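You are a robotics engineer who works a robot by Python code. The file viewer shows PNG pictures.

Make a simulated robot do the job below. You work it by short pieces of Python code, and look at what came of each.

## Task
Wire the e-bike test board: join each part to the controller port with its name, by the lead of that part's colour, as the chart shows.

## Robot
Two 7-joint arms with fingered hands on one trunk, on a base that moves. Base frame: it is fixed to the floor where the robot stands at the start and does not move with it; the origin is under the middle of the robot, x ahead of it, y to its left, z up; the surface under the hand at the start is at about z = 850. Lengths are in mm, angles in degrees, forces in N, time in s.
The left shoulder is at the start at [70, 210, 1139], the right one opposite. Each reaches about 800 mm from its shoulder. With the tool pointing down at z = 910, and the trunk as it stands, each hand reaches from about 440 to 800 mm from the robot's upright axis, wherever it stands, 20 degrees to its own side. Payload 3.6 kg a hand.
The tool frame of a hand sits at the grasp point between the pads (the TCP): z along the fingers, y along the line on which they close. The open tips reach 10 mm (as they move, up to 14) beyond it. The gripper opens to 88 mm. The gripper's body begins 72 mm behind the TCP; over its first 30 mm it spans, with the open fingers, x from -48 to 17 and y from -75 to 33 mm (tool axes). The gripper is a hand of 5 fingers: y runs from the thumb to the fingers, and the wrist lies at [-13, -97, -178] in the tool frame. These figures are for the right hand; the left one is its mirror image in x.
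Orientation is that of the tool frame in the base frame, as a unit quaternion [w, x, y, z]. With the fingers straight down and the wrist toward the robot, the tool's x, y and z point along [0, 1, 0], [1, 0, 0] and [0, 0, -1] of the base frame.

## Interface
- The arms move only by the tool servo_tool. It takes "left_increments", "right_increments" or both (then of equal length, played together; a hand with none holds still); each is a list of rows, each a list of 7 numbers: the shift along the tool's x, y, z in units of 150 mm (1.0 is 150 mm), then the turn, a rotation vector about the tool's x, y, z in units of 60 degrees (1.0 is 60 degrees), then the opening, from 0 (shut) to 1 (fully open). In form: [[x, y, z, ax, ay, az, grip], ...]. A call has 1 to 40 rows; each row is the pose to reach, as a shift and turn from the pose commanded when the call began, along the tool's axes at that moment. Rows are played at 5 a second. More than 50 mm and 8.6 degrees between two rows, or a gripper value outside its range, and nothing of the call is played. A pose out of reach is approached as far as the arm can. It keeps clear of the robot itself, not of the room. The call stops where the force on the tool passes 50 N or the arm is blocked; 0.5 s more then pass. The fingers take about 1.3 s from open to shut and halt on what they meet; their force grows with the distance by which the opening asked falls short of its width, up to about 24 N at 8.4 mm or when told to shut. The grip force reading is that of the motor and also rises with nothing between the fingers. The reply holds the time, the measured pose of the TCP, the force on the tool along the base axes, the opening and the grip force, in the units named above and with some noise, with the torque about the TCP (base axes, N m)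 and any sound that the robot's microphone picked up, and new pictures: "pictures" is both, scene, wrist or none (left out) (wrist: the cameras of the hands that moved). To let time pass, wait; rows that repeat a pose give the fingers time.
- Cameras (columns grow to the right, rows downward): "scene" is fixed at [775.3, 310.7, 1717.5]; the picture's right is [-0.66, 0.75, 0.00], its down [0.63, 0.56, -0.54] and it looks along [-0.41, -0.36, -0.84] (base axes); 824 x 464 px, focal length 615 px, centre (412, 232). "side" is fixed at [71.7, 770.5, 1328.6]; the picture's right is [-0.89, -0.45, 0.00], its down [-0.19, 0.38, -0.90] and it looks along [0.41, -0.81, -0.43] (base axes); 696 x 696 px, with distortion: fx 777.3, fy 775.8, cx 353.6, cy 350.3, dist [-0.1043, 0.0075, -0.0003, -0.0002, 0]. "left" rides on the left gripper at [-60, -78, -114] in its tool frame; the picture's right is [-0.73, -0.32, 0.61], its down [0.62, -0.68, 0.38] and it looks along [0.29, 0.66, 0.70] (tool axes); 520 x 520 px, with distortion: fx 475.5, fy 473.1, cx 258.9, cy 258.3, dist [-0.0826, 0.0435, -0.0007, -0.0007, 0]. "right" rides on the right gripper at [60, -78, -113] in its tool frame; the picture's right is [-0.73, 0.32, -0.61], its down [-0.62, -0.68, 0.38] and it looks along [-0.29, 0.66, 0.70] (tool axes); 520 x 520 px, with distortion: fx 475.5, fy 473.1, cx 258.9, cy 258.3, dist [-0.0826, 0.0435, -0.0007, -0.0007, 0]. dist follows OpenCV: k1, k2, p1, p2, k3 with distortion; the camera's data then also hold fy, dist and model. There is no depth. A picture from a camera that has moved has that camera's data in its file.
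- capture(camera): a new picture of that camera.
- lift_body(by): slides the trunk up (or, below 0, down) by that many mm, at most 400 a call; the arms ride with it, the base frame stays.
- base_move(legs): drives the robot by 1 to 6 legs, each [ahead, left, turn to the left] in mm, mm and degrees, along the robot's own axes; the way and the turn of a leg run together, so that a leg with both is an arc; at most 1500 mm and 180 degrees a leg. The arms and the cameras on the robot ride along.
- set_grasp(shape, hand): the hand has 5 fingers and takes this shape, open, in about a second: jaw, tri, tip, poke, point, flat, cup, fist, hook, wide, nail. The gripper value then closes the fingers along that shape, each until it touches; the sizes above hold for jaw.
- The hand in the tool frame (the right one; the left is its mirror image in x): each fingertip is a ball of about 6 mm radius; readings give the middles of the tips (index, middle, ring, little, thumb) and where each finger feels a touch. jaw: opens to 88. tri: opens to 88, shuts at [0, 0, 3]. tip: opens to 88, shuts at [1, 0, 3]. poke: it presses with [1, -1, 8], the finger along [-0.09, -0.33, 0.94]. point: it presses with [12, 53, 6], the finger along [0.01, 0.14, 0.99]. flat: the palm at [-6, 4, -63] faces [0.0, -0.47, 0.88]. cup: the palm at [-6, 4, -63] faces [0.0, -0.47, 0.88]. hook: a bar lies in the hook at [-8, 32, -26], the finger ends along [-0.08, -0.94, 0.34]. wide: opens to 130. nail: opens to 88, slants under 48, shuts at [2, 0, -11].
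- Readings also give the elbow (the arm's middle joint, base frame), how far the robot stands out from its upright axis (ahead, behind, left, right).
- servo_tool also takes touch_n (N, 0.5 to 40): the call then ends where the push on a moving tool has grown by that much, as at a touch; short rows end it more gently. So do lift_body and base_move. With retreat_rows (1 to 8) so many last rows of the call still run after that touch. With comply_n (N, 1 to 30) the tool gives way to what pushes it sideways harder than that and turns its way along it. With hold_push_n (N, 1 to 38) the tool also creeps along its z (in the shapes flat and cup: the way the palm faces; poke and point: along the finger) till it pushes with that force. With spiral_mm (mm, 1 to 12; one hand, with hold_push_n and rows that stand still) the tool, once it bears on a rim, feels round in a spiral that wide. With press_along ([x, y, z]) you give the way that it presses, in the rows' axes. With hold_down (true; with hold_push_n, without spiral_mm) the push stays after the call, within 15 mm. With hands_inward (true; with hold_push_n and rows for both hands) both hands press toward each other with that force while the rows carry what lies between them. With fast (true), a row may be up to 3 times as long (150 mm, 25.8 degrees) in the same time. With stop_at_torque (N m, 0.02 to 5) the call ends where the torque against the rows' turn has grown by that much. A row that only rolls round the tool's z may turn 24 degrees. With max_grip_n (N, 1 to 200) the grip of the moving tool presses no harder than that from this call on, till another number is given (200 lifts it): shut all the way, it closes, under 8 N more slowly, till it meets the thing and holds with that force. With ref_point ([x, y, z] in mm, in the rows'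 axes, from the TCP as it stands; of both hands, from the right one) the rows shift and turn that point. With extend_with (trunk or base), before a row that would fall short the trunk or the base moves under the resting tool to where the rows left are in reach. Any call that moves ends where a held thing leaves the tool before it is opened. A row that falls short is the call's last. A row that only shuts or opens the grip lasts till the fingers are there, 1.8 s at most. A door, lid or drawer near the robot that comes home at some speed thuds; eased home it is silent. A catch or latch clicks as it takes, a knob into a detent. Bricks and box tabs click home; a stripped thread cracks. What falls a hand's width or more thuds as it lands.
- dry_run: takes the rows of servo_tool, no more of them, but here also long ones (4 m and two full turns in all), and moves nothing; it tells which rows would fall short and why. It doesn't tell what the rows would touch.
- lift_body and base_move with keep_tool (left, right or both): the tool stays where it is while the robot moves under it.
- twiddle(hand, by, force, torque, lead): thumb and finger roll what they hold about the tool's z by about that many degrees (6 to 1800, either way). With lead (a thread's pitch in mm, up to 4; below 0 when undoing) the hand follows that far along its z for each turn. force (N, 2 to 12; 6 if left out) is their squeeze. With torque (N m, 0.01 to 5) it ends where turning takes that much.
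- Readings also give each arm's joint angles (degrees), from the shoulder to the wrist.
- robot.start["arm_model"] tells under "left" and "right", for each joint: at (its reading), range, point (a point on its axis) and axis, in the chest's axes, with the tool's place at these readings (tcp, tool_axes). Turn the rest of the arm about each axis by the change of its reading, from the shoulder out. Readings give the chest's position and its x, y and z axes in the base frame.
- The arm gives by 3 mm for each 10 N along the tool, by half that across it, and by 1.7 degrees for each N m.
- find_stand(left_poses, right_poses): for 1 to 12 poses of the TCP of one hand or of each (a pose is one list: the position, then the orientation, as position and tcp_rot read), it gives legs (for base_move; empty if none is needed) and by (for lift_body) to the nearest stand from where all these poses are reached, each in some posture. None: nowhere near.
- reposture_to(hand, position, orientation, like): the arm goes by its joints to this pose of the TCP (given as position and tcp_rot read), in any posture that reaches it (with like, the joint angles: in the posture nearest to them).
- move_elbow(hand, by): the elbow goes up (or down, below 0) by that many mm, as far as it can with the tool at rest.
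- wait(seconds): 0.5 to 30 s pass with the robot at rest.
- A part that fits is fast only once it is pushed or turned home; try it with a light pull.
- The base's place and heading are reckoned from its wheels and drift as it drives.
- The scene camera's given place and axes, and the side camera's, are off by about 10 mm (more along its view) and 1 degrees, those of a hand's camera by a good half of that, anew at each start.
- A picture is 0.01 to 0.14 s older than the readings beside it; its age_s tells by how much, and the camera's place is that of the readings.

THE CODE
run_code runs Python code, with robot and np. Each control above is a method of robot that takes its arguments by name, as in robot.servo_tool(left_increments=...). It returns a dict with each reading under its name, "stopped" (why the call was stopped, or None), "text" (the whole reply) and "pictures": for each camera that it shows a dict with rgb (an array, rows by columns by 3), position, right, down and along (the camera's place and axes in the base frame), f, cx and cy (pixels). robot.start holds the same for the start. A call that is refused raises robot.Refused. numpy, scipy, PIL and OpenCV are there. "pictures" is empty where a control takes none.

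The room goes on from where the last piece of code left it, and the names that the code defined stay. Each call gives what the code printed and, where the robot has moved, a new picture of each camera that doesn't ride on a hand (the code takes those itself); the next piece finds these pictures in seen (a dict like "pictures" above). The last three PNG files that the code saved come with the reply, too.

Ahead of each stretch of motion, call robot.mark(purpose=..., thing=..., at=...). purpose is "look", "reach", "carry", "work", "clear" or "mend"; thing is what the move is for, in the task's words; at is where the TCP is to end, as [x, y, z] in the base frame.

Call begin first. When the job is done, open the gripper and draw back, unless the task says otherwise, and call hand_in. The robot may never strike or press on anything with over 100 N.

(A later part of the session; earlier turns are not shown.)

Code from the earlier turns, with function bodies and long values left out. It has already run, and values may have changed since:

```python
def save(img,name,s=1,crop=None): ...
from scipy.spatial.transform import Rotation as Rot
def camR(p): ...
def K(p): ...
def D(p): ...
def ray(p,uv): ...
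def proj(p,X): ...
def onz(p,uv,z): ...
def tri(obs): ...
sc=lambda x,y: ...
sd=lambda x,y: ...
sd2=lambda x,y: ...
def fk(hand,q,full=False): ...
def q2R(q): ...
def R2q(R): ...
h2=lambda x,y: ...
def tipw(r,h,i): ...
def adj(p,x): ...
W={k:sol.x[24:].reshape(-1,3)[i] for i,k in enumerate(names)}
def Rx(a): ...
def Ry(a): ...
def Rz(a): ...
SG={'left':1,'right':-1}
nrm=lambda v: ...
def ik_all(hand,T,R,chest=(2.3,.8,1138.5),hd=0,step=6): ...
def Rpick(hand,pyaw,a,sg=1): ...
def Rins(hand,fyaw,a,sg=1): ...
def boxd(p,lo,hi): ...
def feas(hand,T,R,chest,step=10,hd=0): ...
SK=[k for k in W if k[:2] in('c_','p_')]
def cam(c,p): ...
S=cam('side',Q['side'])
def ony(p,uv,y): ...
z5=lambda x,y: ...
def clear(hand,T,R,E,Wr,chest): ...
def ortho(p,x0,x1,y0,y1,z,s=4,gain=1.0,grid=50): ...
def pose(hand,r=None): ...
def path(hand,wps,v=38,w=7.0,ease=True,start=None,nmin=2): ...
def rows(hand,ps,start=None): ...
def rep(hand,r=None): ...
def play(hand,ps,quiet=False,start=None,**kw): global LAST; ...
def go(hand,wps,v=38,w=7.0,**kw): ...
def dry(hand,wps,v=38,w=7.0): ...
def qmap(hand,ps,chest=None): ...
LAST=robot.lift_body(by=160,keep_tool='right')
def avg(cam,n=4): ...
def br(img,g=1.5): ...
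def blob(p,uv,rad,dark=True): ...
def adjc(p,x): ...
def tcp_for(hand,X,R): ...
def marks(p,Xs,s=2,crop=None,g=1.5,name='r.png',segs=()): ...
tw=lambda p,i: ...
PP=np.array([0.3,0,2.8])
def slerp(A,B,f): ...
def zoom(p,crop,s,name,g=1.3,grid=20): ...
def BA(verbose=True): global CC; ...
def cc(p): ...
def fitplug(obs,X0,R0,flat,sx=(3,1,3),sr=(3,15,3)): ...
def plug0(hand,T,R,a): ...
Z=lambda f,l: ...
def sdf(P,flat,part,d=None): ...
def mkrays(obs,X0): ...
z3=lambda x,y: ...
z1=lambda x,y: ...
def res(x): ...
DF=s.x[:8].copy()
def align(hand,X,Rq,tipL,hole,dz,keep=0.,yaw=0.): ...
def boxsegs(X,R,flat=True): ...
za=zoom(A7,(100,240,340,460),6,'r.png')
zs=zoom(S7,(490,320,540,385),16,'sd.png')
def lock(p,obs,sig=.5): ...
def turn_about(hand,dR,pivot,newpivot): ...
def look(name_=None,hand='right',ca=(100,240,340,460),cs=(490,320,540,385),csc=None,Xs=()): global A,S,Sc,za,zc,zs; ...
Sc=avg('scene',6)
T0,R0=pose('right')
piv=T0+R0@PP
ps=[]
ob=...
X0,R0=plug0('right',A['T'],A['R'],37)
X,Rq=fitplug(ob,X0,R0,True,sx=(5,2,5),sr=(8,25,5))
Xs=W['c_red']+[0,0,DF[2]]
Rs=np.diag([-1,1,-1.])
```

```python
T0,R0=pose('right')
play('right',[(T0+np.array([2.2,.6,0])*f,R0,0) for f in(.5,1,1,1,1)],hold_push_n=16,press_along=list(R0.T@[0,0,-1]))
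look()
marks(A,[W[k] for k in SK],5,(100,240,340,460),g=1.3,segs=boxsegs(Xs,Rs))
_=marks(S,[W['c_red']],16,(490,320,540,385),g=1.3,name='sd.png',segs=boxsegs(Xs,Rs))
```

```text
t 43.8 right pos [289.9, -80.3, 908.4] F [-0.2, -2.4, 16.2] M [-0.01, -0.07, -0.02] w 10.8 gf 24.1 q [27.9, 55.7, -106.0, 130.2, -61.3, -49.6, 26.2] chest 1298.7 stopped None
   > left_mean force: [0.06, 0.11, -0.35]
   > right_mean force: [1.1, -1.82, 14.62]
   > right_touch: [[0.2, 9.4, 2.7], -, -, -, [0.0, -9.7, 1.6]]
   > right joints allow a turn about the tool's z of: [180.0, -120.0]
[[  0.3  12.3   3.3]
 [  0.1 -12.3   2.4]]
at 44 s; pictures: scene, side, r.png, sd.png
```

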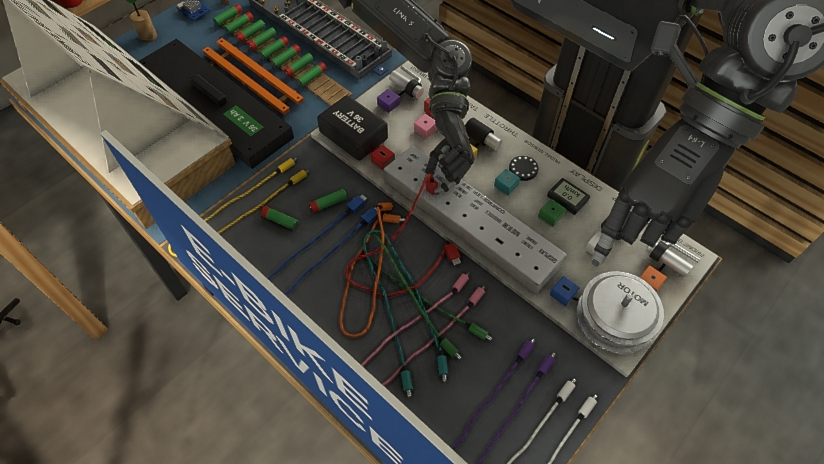

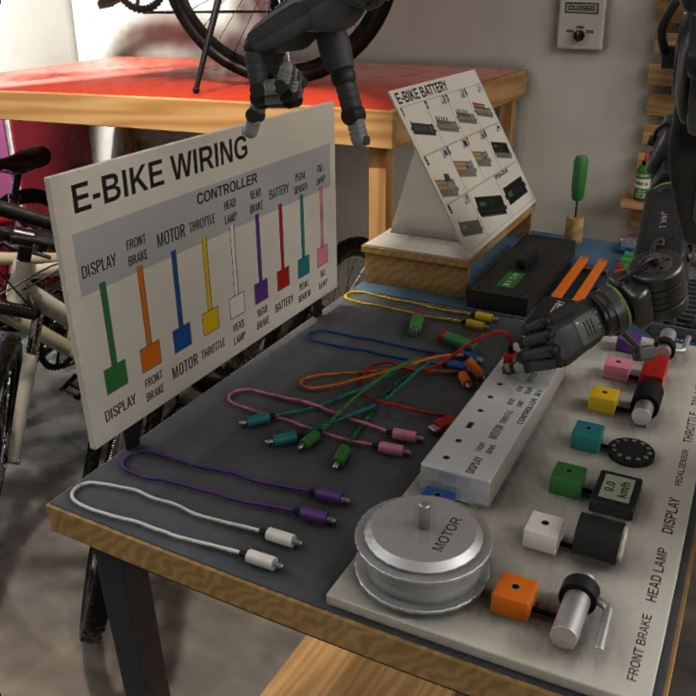

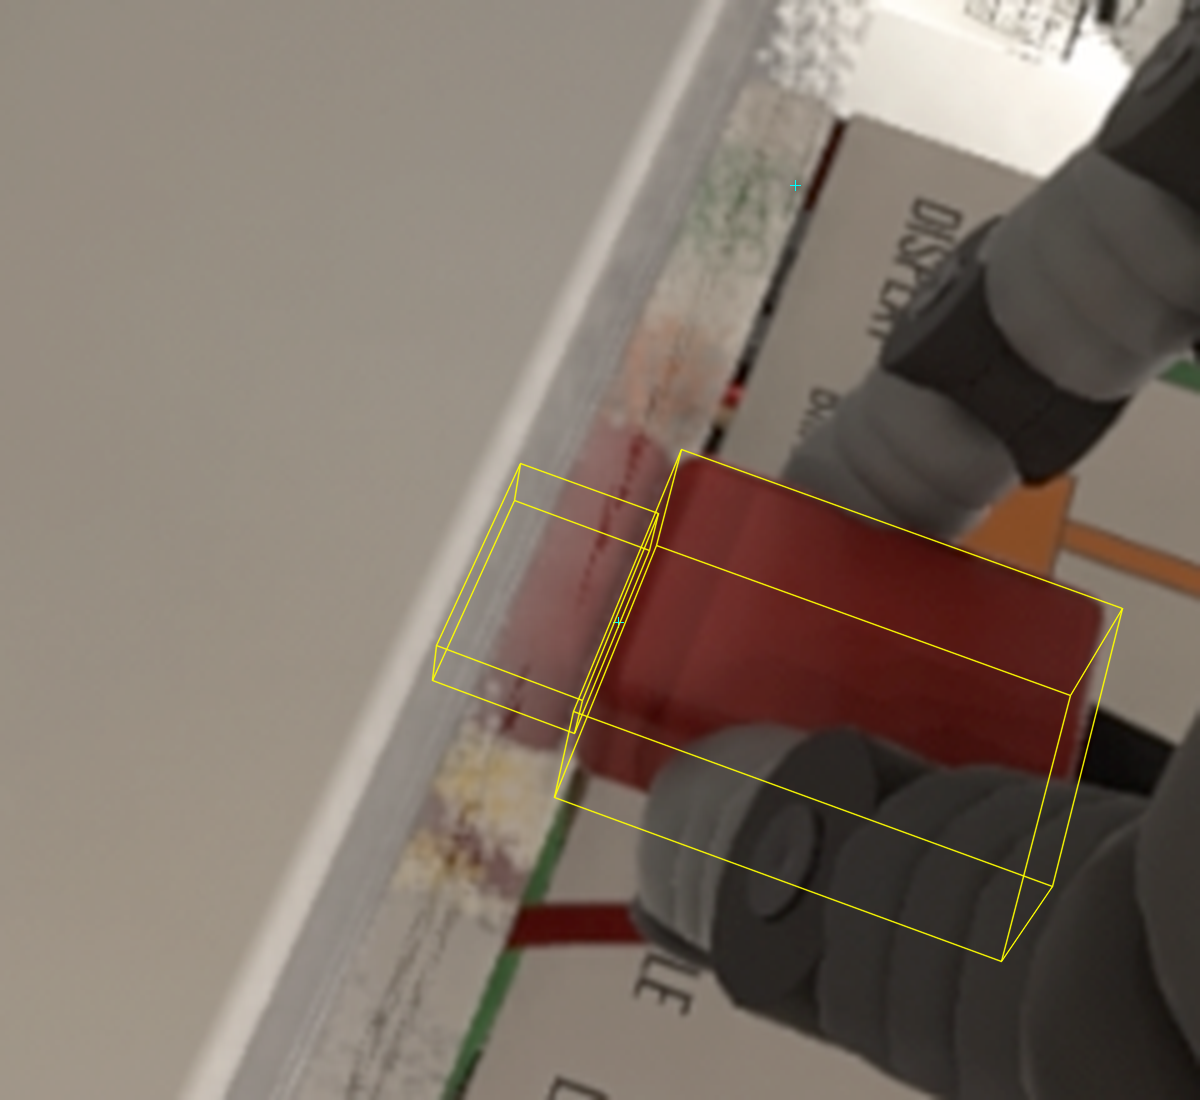

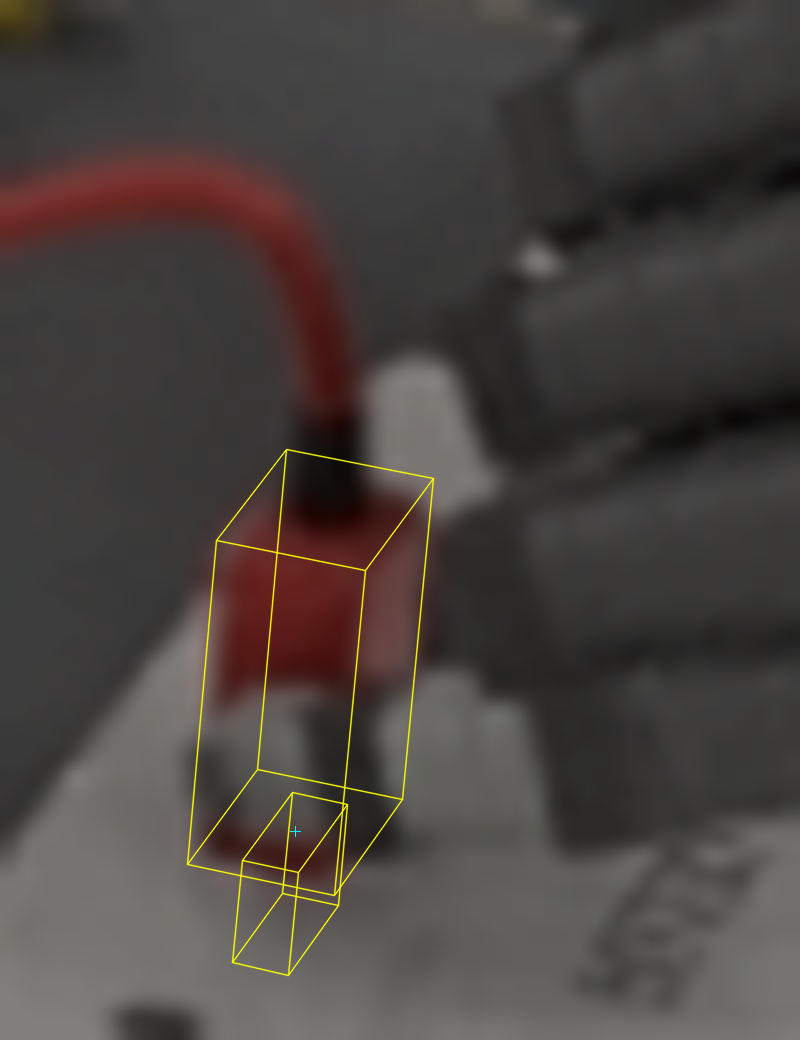

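```python
robot.mark(purpose='clear',thing='red lead, first plug',at=[275,-80,975])
T0,R0=pose('right'); zb=-R0[:,2]
ps=[(T0+[0,0,4],R0,0),(T0+[0,0,7],R0,.3),(T0+[0,0,7],R0,.3),(T0+[0,0,8]+zb*8,R0,.3),(T0+[0,0,14]+zb*20,R0,.3),(T0+[0,0,30]+zb*28,slerp(R0,Rins('right',15,50),.2),.3),(T0+[0,0,52]+zb*28,slerp(R0,Rins('right',15,50),.45),.3),(T0+[0,0,66]+zb*26,slerp(R0,Rins('right',15,50),.6),.3)]
play('right',ps)
def over(x0=320,x1=660,y0=-260,y1=260,s=2.6,z=857):
    global S,Sc
    S=avg('side',6);Sc=avg('scene',6)
    save(ortho(cc(Sc),x0,min(x1,600),y0,y1,z,s,1.6),'s.png'); save(ortho(cc(S),x0,x1,y0,y1,z,s,1.6),'sd.png')
over(260,620,-230,220,3.2)
zoom(S,(220,310,560,480),4.5,'a.png',1.5)
```

```text
t 45.8 right pos [268.6, -80.9, 954.3] F [0.8, 0.5, -0.1] M [0.02, -0.02, 0.02] w 26.3 gf 0.1 q [32.5, 62.5, -107.2, 143.8, -45.9, -46.8, 14.0] chest 1298.5 stopped None
   > right hand out of reach, approached as far as the arm can: row 7 (row 7: joint 4 at its end (1 is at the shoulder); short by 15.0 mm and 4.0 degrees)
   > right joints allow a turn about the tool's z of: [160.0, 0.0]
at 46 s; pictures: scene, side, s.png, sd.png, a.png
```

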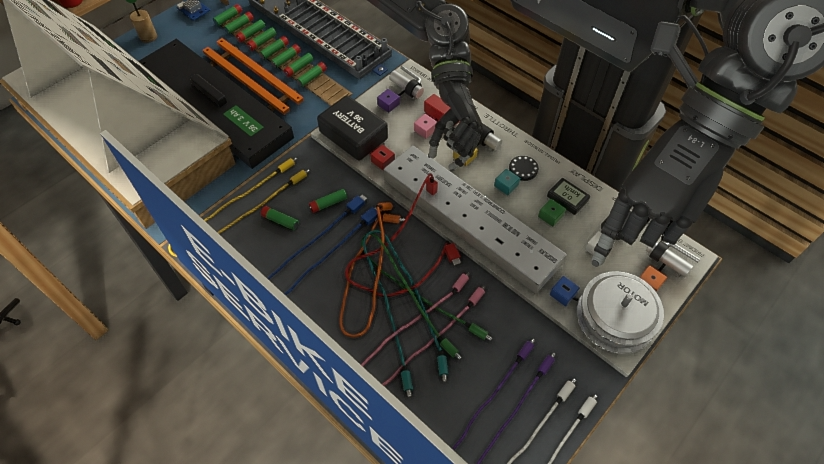

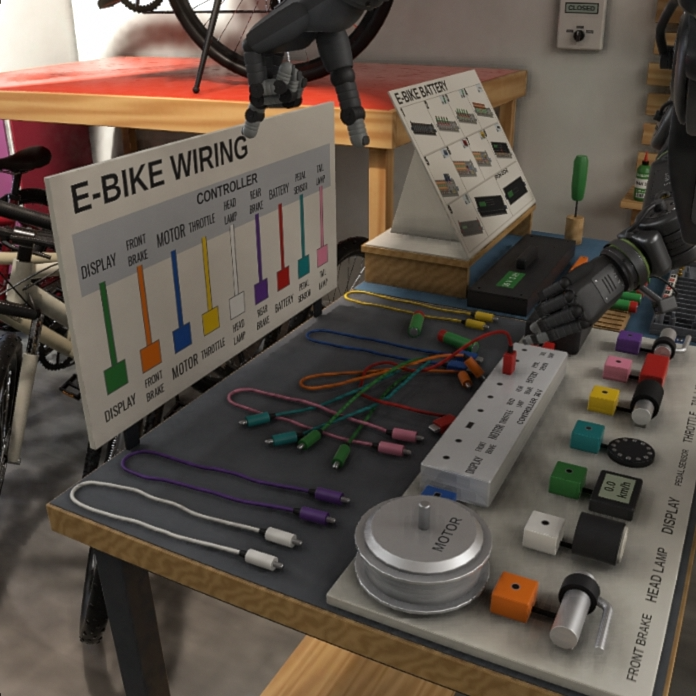

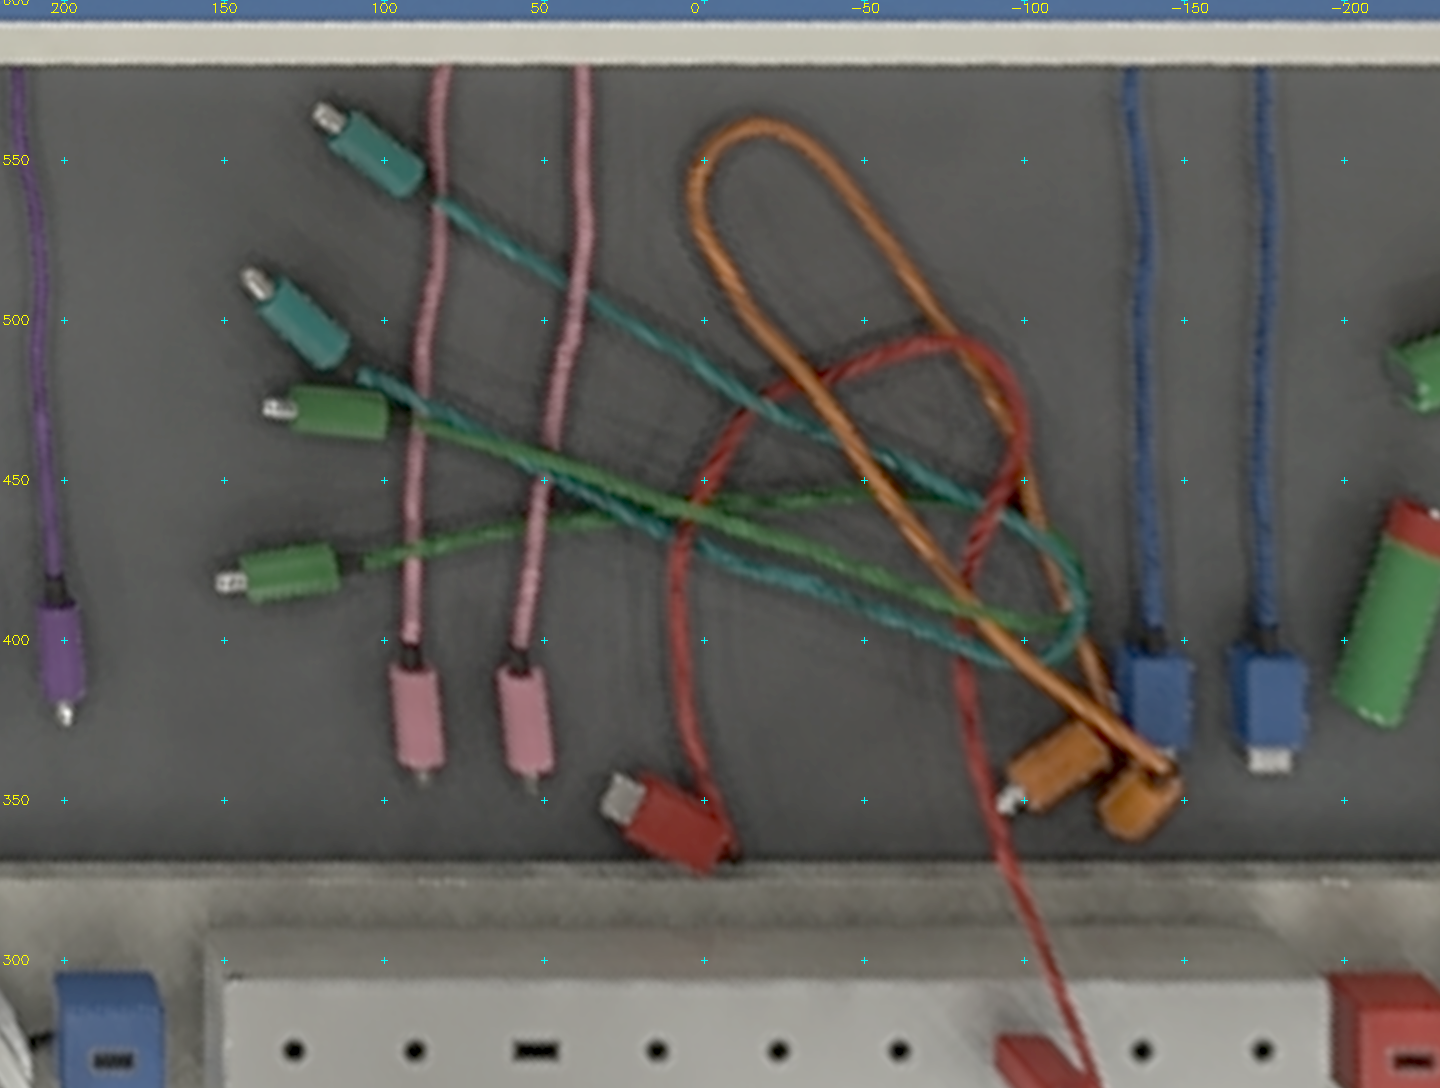

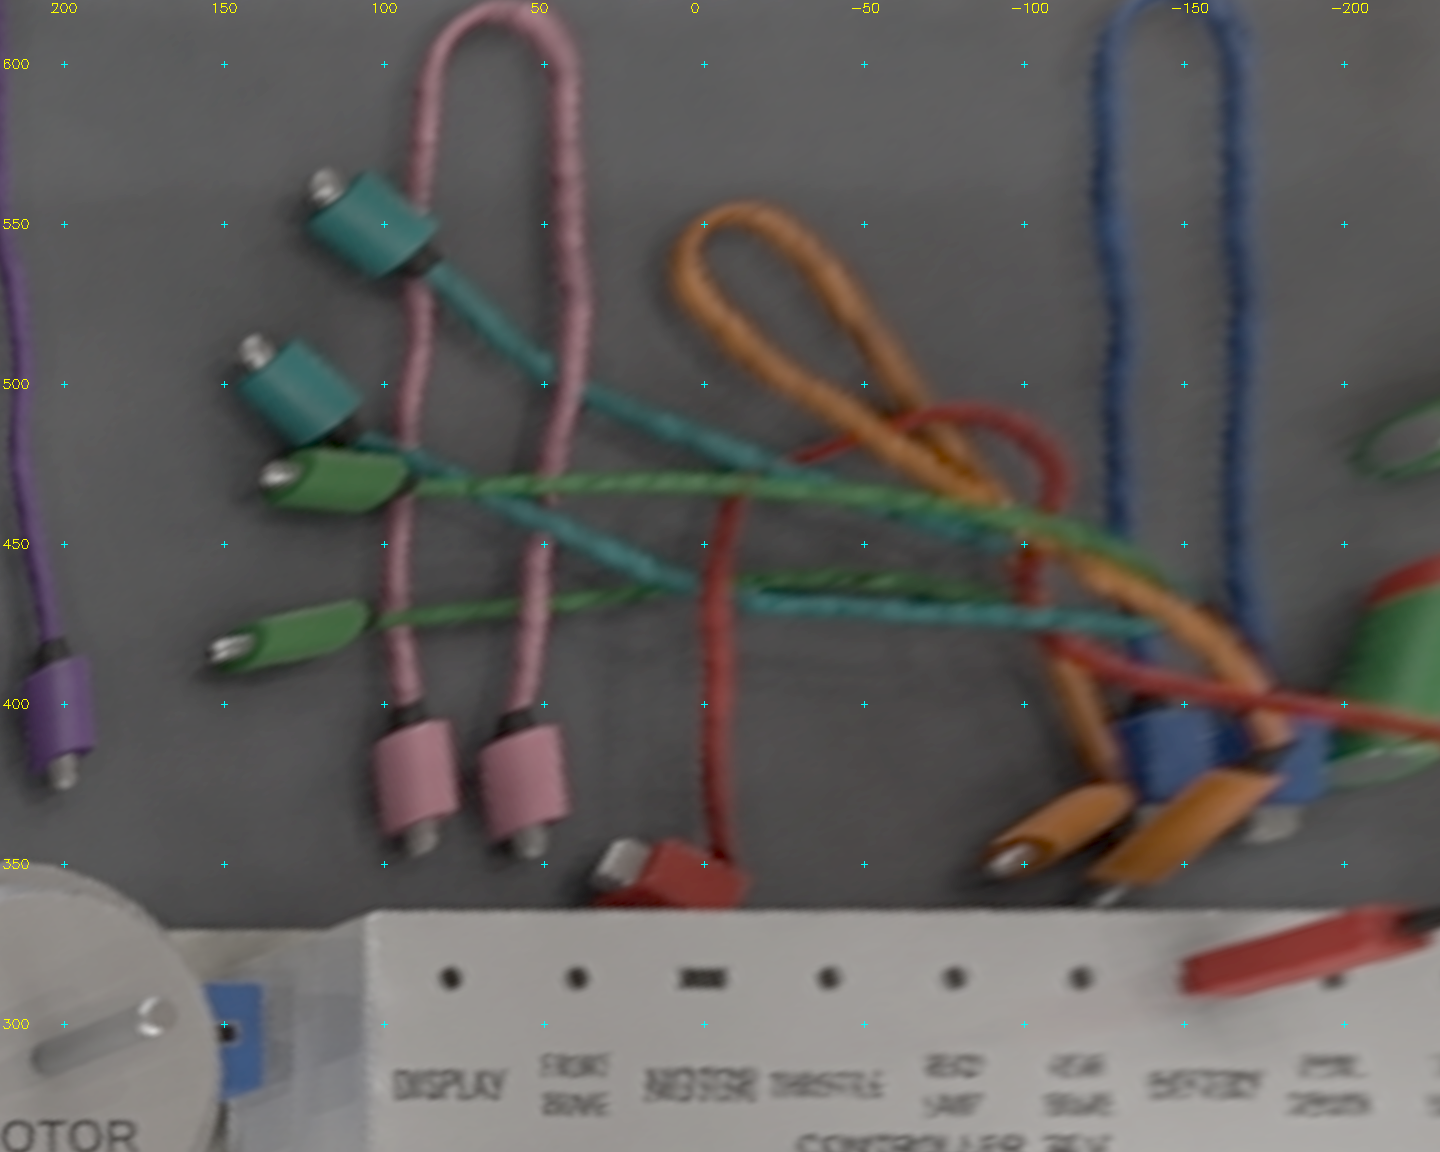

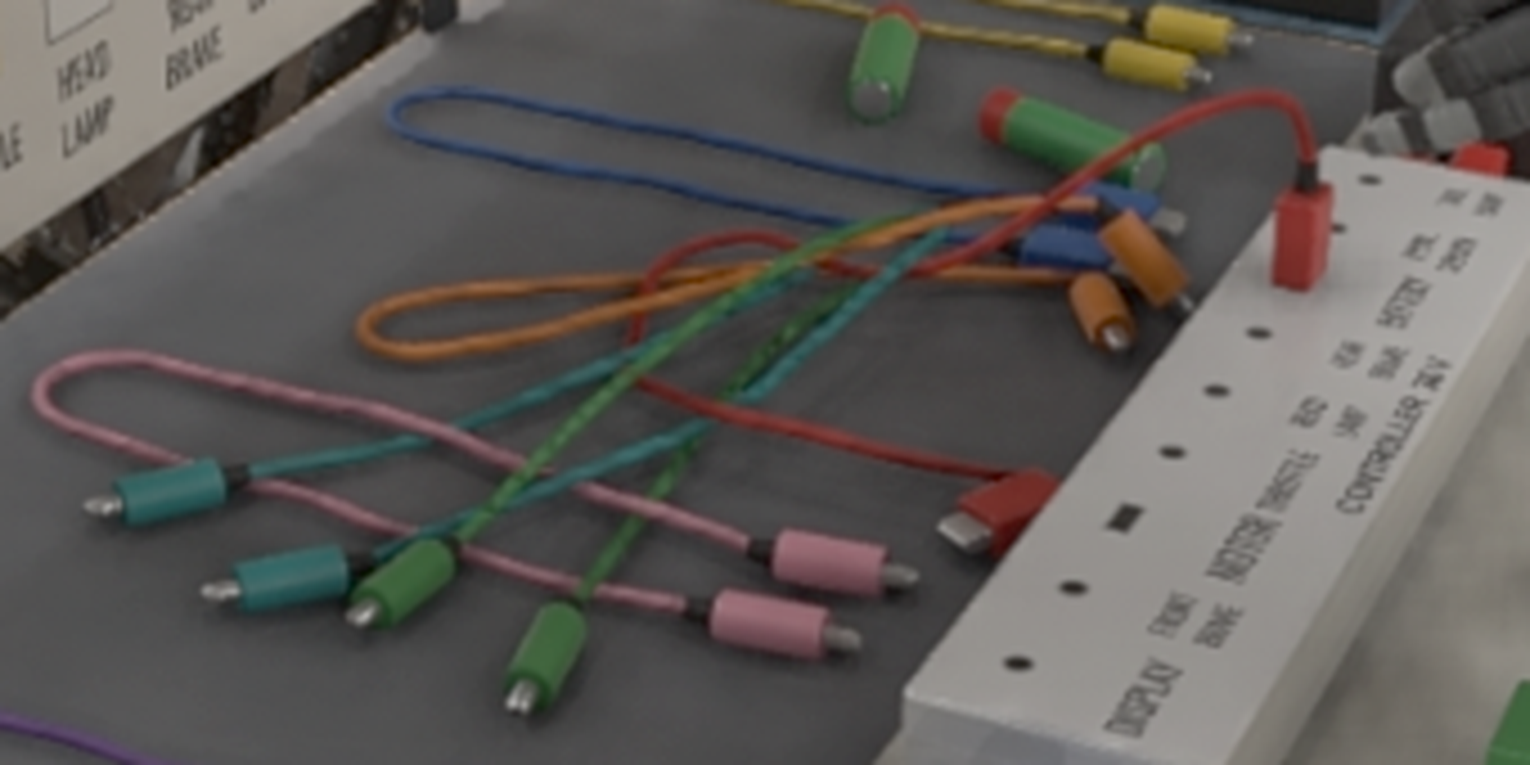

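```python
zs=zoom(S,(430,340,510,410),14,'sd.png',1.5)
zc=zoom(Sc,(345,180,425,250),14,'s.png',1.5)
A=avg('right'); save(br(A['rgb']),'r.png',2)
```

```text
at 46 s; pictures: sd.png, s.png, r.png
```

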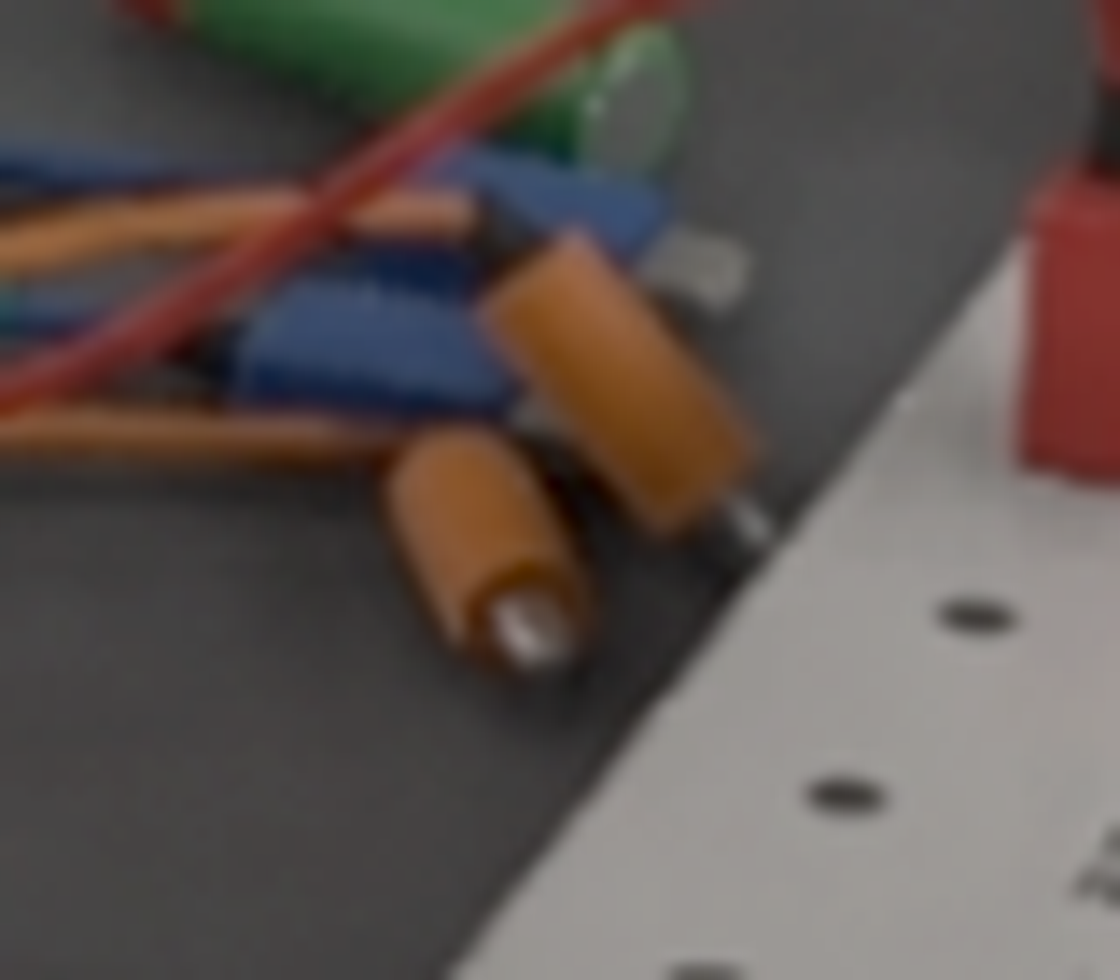

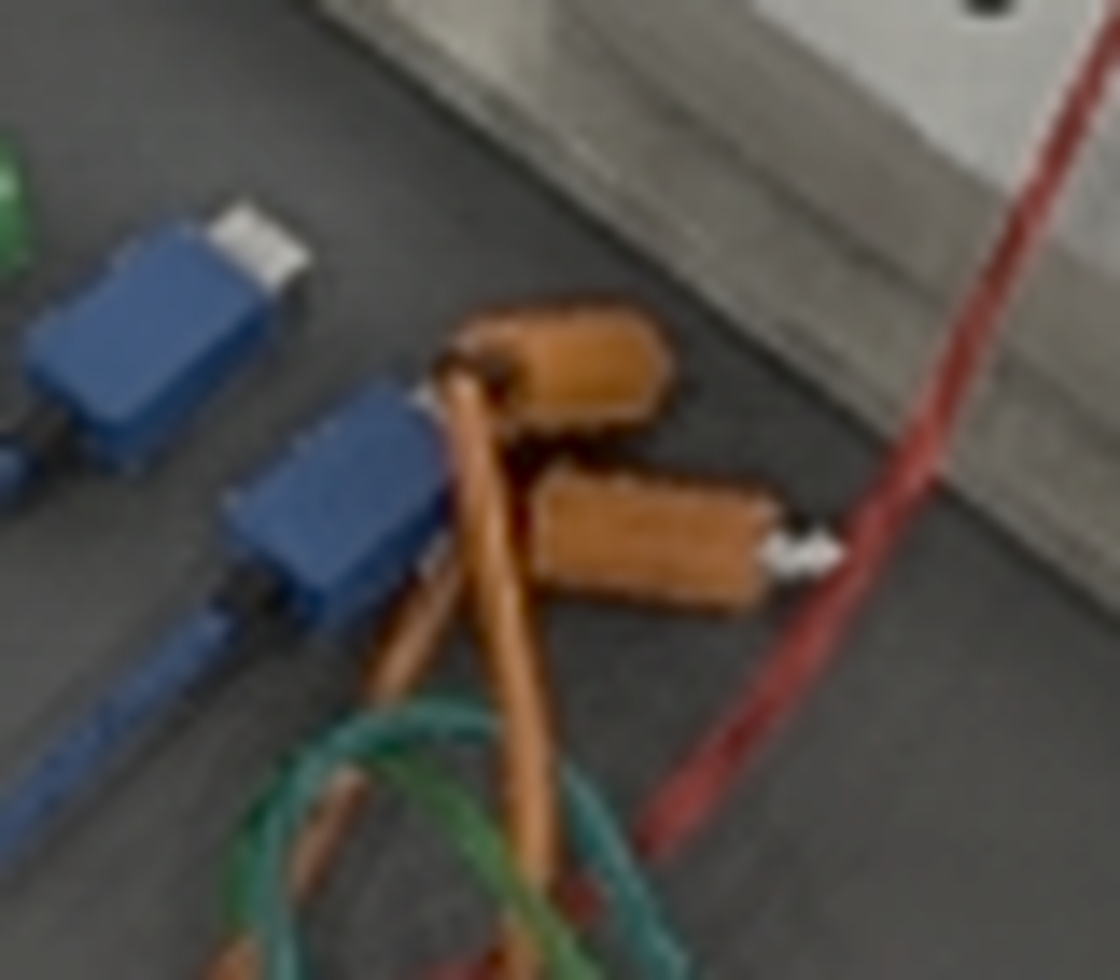

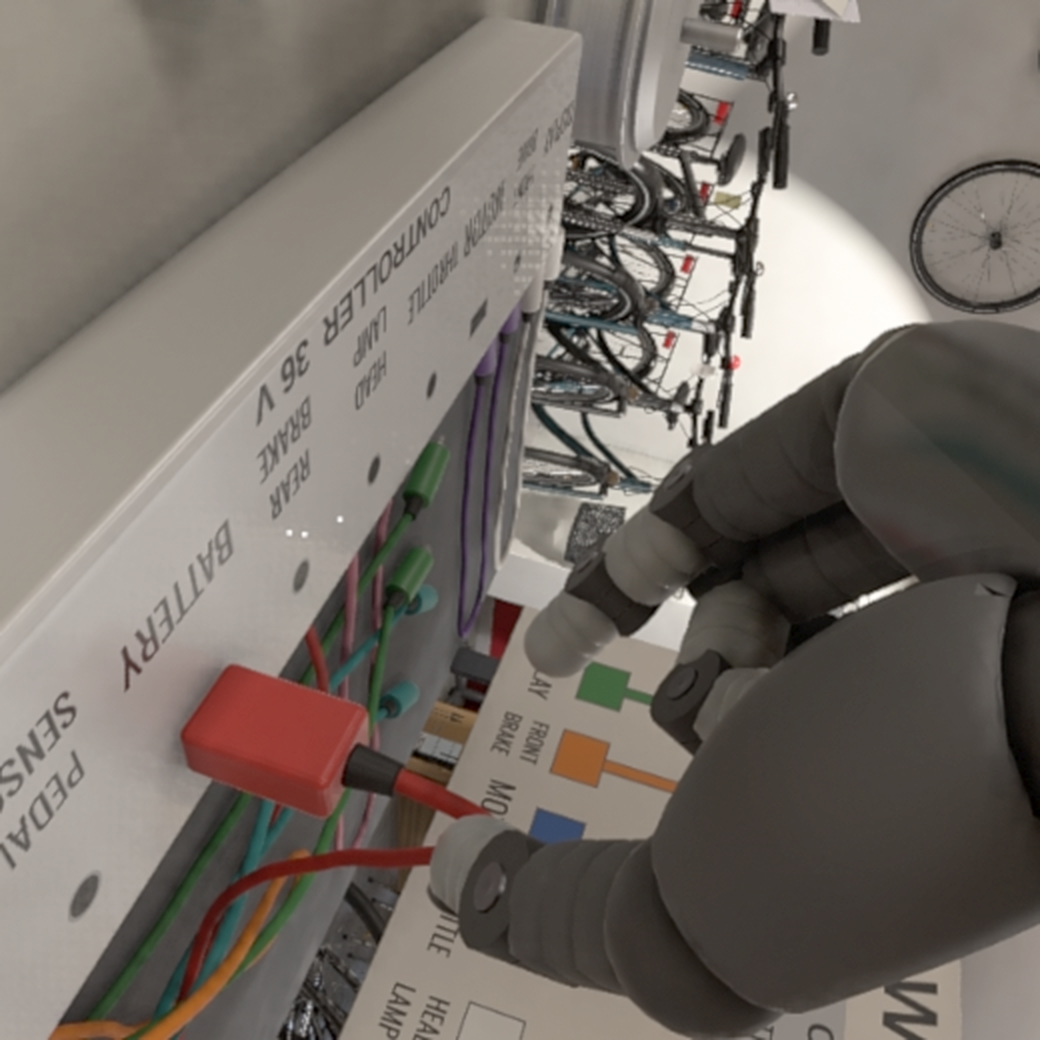

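```python
def tri2(a,b): 
    X,e=tri([(cc(S),zs(*a)),(cc(Sc),zc(*b))]); print(X,e); return X
o2r=tri2((528,275),(490,375)); o2f=tri2((712,490),(640,370)); print('or2',(o2r+o2f)/2,nrm(o2f-o2r),np.linalg.norm(o2f-o2r))
o1r=tri2((440,465),(535,525)); o1f=tri2((528,612),(765,548)); print('or1',(o1r+o1f)/2,nrm(o1f-o1r),np.linalg.norm(o1f-o1r))
# hand as spheres (right hand; x mirrored for the left)
def handsph(hand,w=22):
    h=w/2+7
    ch=[[((.5,h,3),7),((2,h+7,-11),7),((4,h+10,-28),8),((8,22,-62),11)],
        [((.5,-h,3),7),((1,-h-4,-17),8.5),((3,-h-12,-45),11),((0,-42,-72),17)],
        [((-8,22,-62),10),((-8,23,-22),8),((-8,3,-24),7),((-8,-4,-40),7)],
        [((-23,22,-63),10),((-23,21,-26),8),((-22,0,-29),7),((-21,-7,-47),7)],
        [((-38,19,-65),10),((-39,18,-31),8),((-35,-3,-36),7),((-30,-7,-52),7)],
        [((3,12,-68),14),((3,-35,-105),18)],[((-33,10,-70),14),((-25,-35,-105),18)],
        [((-12,-52,-118),40),((-12,-97,-178),44)],
        [((30,-62,-122),6),((64,-87,-123),11),((70,-100,-137),11)]]
    out=[]
    for c in ch:
        for (a,ra),(b,rb) in zip(c[:-1],c[1:]):
            for f in np.linspace(0,1,4): out.append(np.r_[np.array(a)*(1-f)+np.array(b)*f,ra*(1-f)+rb*f])
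    out=np.array(out); out[:,0]*=-SG[hand]; return out
BOX={'mat':((50,-900,0),(655,345,850)),'board':((62,-343,0),(330,332,860)),'ctl':((238,-174,0),(313,158,896.5)),'batt':((238,-330,0),(322,-232,907)),'motor':((218,212,0),(326,320,906)),'shaft':((266,260,0),(278,272,932)),
 'chart':((645,-290,850),(660,285,1180)),'tail':((112,-234,0),(141,-167,884)),'thr':((112,-135,0),(145,-65,890)),'rb':((95,-335,0),(143,-255,890)),'fb':((95,240,0),(143,320,890)),'hl':((108,162,0),(148,202,898)),'disp':((100,60,0),(150,115,875)),'pack':((345,-800,0),(455,-375,890)),'stand':((458,-900,850),(700,-387,928)),'stand2':((510,-900,850),(700,-400,1130))}
for k in SK:
    if k[0]=='p': BOX[k]=(tuple(W[k]-[15,15,100]),tuple(W[k]+[15,15,0]))
CAPS={'cell1':((478,-222,859),(495,-276,859),9.5),'cell2':((382,-209,859),(433,-224,859),9.5)}
PLUGGED=['c_red']
def segd(P,a,b):
    a=np.array(a,float);b=np.array(b,float);t=np.clip((P-a)@(b-a)/((b-a)@(b-a)+1e-9),0,1); return np.linalg.norm(P-a-t[:,None]*(b-a),axis=1)
def hclear(hand,T,R,w=22,extra={},skip=(),n=3):
    H=handsph(hand,w); P=T+H[:,:3]@R.T; d={}
    for k,(lo,hi) in BOX.items(): d[k]=(boxd(P,lo,hi)-H[:,3]).min()
    caps=dict(CAPS); caps.update(extra)
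    for k in PLUGGED: caps['in_'+k]=(W[k],W[k]+[0,0,30],9 if k[2:] in('red','blue') else 6.5); caps['cord_'+k]=(W[k]+[0,0,30],W[k]+[0,0,45],3)
    for k,(a,b,r_) in caps.items(): d[k]=(segd(P,a,b)-r_-H[:,3]).min()
    return sorted([(round(float(v),1),k) for k,v in d.items() if k not in skip])[:n]
def Rgrasp(hand,p,a,roll=0,sg=1):
    """pin direction p (any), in-hand angle a, roll about the pin axis (0: pinch axis level)"""
    p=nrm(p); dn=nrm(np.array([0,0,-1.])+p*p[2]); dn=Rot.from_rotvec(p*np.radians(roll)).apply(dn); a=np.radians(a)
    z=p*np.sin(a)+dn*np.cos(a); x=(p*np.cos(a)-dn*np.sin(a))*(-SG[hand])*sg
    return np.c_[x,np.cross(z,x),z]
O2=(o2r+o2f)/2; p2=nrm(o2f-o2r)
ex={'or1':(o1r,o1f,6.5),'blue2':((370,-139,856),(393,-139,856),9),'blue1':((370,-176,856),(393,-176,856),9),'redstrand':((305,-80,950),(385,-78,885),2)}
ch=LAST['chest position']
for hand in SG:
  for a in (40,50):
    for roll in (-60,-40,-20,0,20,40,60):
        R=Rgrasp(hand,p2,a,roll); T=tcp_for(hand,O2,R)
        print(hand,a,roll,hclear(hand,T,R,22,ex),int(feas(hand,T,R,ch)[0]),R[:,2])
```

```text
[ 365.8  -132.31  875.32] [0.1, 0.1]
[ 344.58 -128.12  858.62] [0.2, 0.2]
or2 [ 355.19 -130.21  866.97] [-0.78  0.15 -0.61] 27.32969696504118
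[ 369.94 -121.51  858.56] [0.1, 0.1]
[352.8  -99.3  857.11] [0.0, 0.0]
or1 [ 361.37 -110.41  857.83] [-0.61  0.79 -0.05] 28.094775844166822
left 40 -60 [(-8.2, 'blue2'), (-3.0, 'blue1'), (-2.6, 'mat')] 0 [-0.14  0.7  -0.7 ]
left 40 -40 [(-3.6, 'blue2'), (0.6, 'mat'), (5.8, 'blue1')] 13 [-0.05  0.51 -0.86]
left 40 -20 [(1.9, 'blue2'), (2.0, 'or1'), (4.9, 'mat')] 25 [-0.02  0.27 -0.96]
left 40 0 [(-3.9, 'or1'), (7.2, 'blue2'), (9.1, 'redstrand')] 32 [-0.04  0.01 -1.  ]
left 40 20 [(-9.2, 'or1'), (0.8, 'redstrand'), (4.9, 'mat')] 34 [-0.12 -0.24 -0.96]
left 40 40 [(-11.3, 'or1'), (-4.0, 'redstrand'), (0.6, 'mat')] 27 [-0.24 -0.45 -0.86]
left 40 60 [(-12.6, 'or1'), (-2.6, 'mat'), (-1.6, 'redstrand')] -99 [-0.4 -0.6 -0.7]
left 50 -60 [(-8.2, 'blue2'), (-2.5, 'mat'), (-1.1, 'blue1')] 4 [-0.29  0.63 -0.72]
left 50 -40 [(-3.5, 'blue2'), (0.7, 'mat'), (5.3, 'blue1')] 14 [-0.22  0.46 -0.86]
left 50 -20 [(1.9, 'blue2'), (2.1, 'or1'), (4.9, 'mat')] 24 [-0.19  0.26 -0.95]
left 50 0 [(-3.8, 'or1'), (7.2, 'blue2'), (9.8, 'mat')] 29 [-0.21  0.04 -0.98]
left 50 20 [(-9.1, 'or1'), (4.9, 'mat'), (6.2, 'redstrand')] 29 [-0.28 -0.17 -0.95]
left 50 40 [(-11.3, 'or1'), (0.7, 'mat'), (2.6, 'redstrand')] 15 [-0.38 -0.35 -0.86]
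left 50 60 [(-12.5, 'or1'), (-2.5, 'mat'), (0.4, 'blue2')] -99 [-0.51 -0.47 -0.72]
right 40 -60 [(-8.2, 'blue2'), (-2.6, 'mat'), (-1.0, 'blue1')] -1 [-0.14  0.7  -0.7 ]
right 40 -40 [(-3.6, 'blue2'), (0.6, 'mat'), (7.6, 'batt')] 9 [-0.05  0.51 -0.86]
right 40 -20 [(1.9, 'blue2'), (2.0, 'or1'), (4.9, 'mat')] 36 [-0.02  0.27 -0.96]
right 40 0 [(-3.9, 'or1'), (7.2, 'blue2'), (9.8, 'mat')] 31 [-0.04  0.01 -1.  ]
right 40 20 [(-9.2, 'or1'), (4.9, 'mat'), (5.0, 'redstrand')] 27 [-0.12 -0.24 -0.96]
right 40 40 [(-11.3, 'or1'), (-2.3, 'redstrand'), (0.6, 'mat')] 20 [-0.24 -0.45 -0.86]
right 40 60 [(-11.0, 'or1'), (-5.1, 'redstrand'), (-2.6, 'mat')] 12 [-0.4 -0.6 -0.7]
right 50 -60 [(-8.2, 'blue2'), (-2.5, 'mat'), (1.0, 'blue1')] 0 [-0.29  0.63 -0.72]
right 50 -40 [(-3.5, 'blue2'), (0.7, 'mat'), (7.9, 'blue1')] 20 [-0.22  0.46 -0.86]
right 50 -20 [(1.9, 'blue2'), (2.1, 'or1'), (4.9, 'mat')] 39 [-0.19  0.26 -0.95]
right 50 0 [(-3.8, 'or1'), (7.2, 'blue2'), (9.8, 'mat')] 38 [-0.21  0.04 -0.98]
right 50 20 [(-9.1, 'or1'), (4.9, 'mat'), (9.0, 'redstrand')] 33 [-0.28 -0.17 -0.95]
right 50 40 [(-11.3, 'or1'), (0.7, 'mat'), (5.5, 'redstrand')] 25 [-0.38 -0.35 -0.86]
right 50 60 [(-11.1, 'or1'), (-2.5, 'mat'), (0.4, 'blue2')] 17 [-0.51 -0.47 -0.72]
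at 46 s; pictures: none, as the robot has not moved
```

```python
def check(hand,wps,v=30,w=6.5,extra={},skip=(),verbose=False):
    ps=path(hand,wps,v,w); ch=LAST['chest position']; worst=[]
    for i,(p,R,g) in enumerate(ps):
        f=feas(hand,p,R,ch,12); c=hclear(hand,p,R,max(12,88*g),extra,skip,1)[0]; worst.append((int(f[0]),c))
    print('margin',[x[0] for x in worst]); print('clear',sorted([(x[1],i) for i,x in enumerate(worst)])[:4])
    d=robot.dry_run(**{hand+'_increments':rows(hand,ps)}); t=d['text'].split('\n')[0]; print(len(ps),t)
    return 'every row is in reach' in t
Rg=Rgrasp('right',p2,45,-15); T0,R0=pose('right')
Tg=tcp_for('right',O2,Rg); pre=Tg-Rg[:,2]*42
ex['redstrand0']=((294,-80,940),(305,-80,950),2)
wps=[(np.array([285,-135,950]),slerp(R0,Rg,.08),.3),(np.array([345,-145,945]),slerp(R0,Rg,.5),.3),(pre,Rg,.27)]
if check('right',wps,extra=ex):
    robot.mark(purpose='reach',thing='orange lead, first plug',at=list(Tg))
    go('right',wps,v=28,w=6.5)
    A=avg('right');S=avg('side');Sc=avg('scene')
    marks(A,[tw(A,0),tw(A,4),o2r,o2f,o1r,o1f]+[W[k] for k in SK])
```

```text
margin [0, 1, 2, 4, 7, 11, 15, 20, 24, 30, 34, 36]
clear [((14.0, 'cord_c_red'), 0), ((15.3, 'cord_c_red'), 1), ((24.4, 'cord_c_red'), 2), ((25.4, 'redstrand'), 3)]
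12 every row is in reach
t 49.9 right pos [358.1, -138.9, 913.8] F [-0.1, -0.3, -0.6] M [0.01, 0.02, 0.0] w 25.3 gf 0.0 q [64.1, 60.9, -102.9, 109.1, 121.4, -33.6, -72.0] chest 1297.1 stopped None
   > right joints allow a turn about the tool's z of: [20.0, -160.0]
at 50 s; pictures: scene, side, r.png
```

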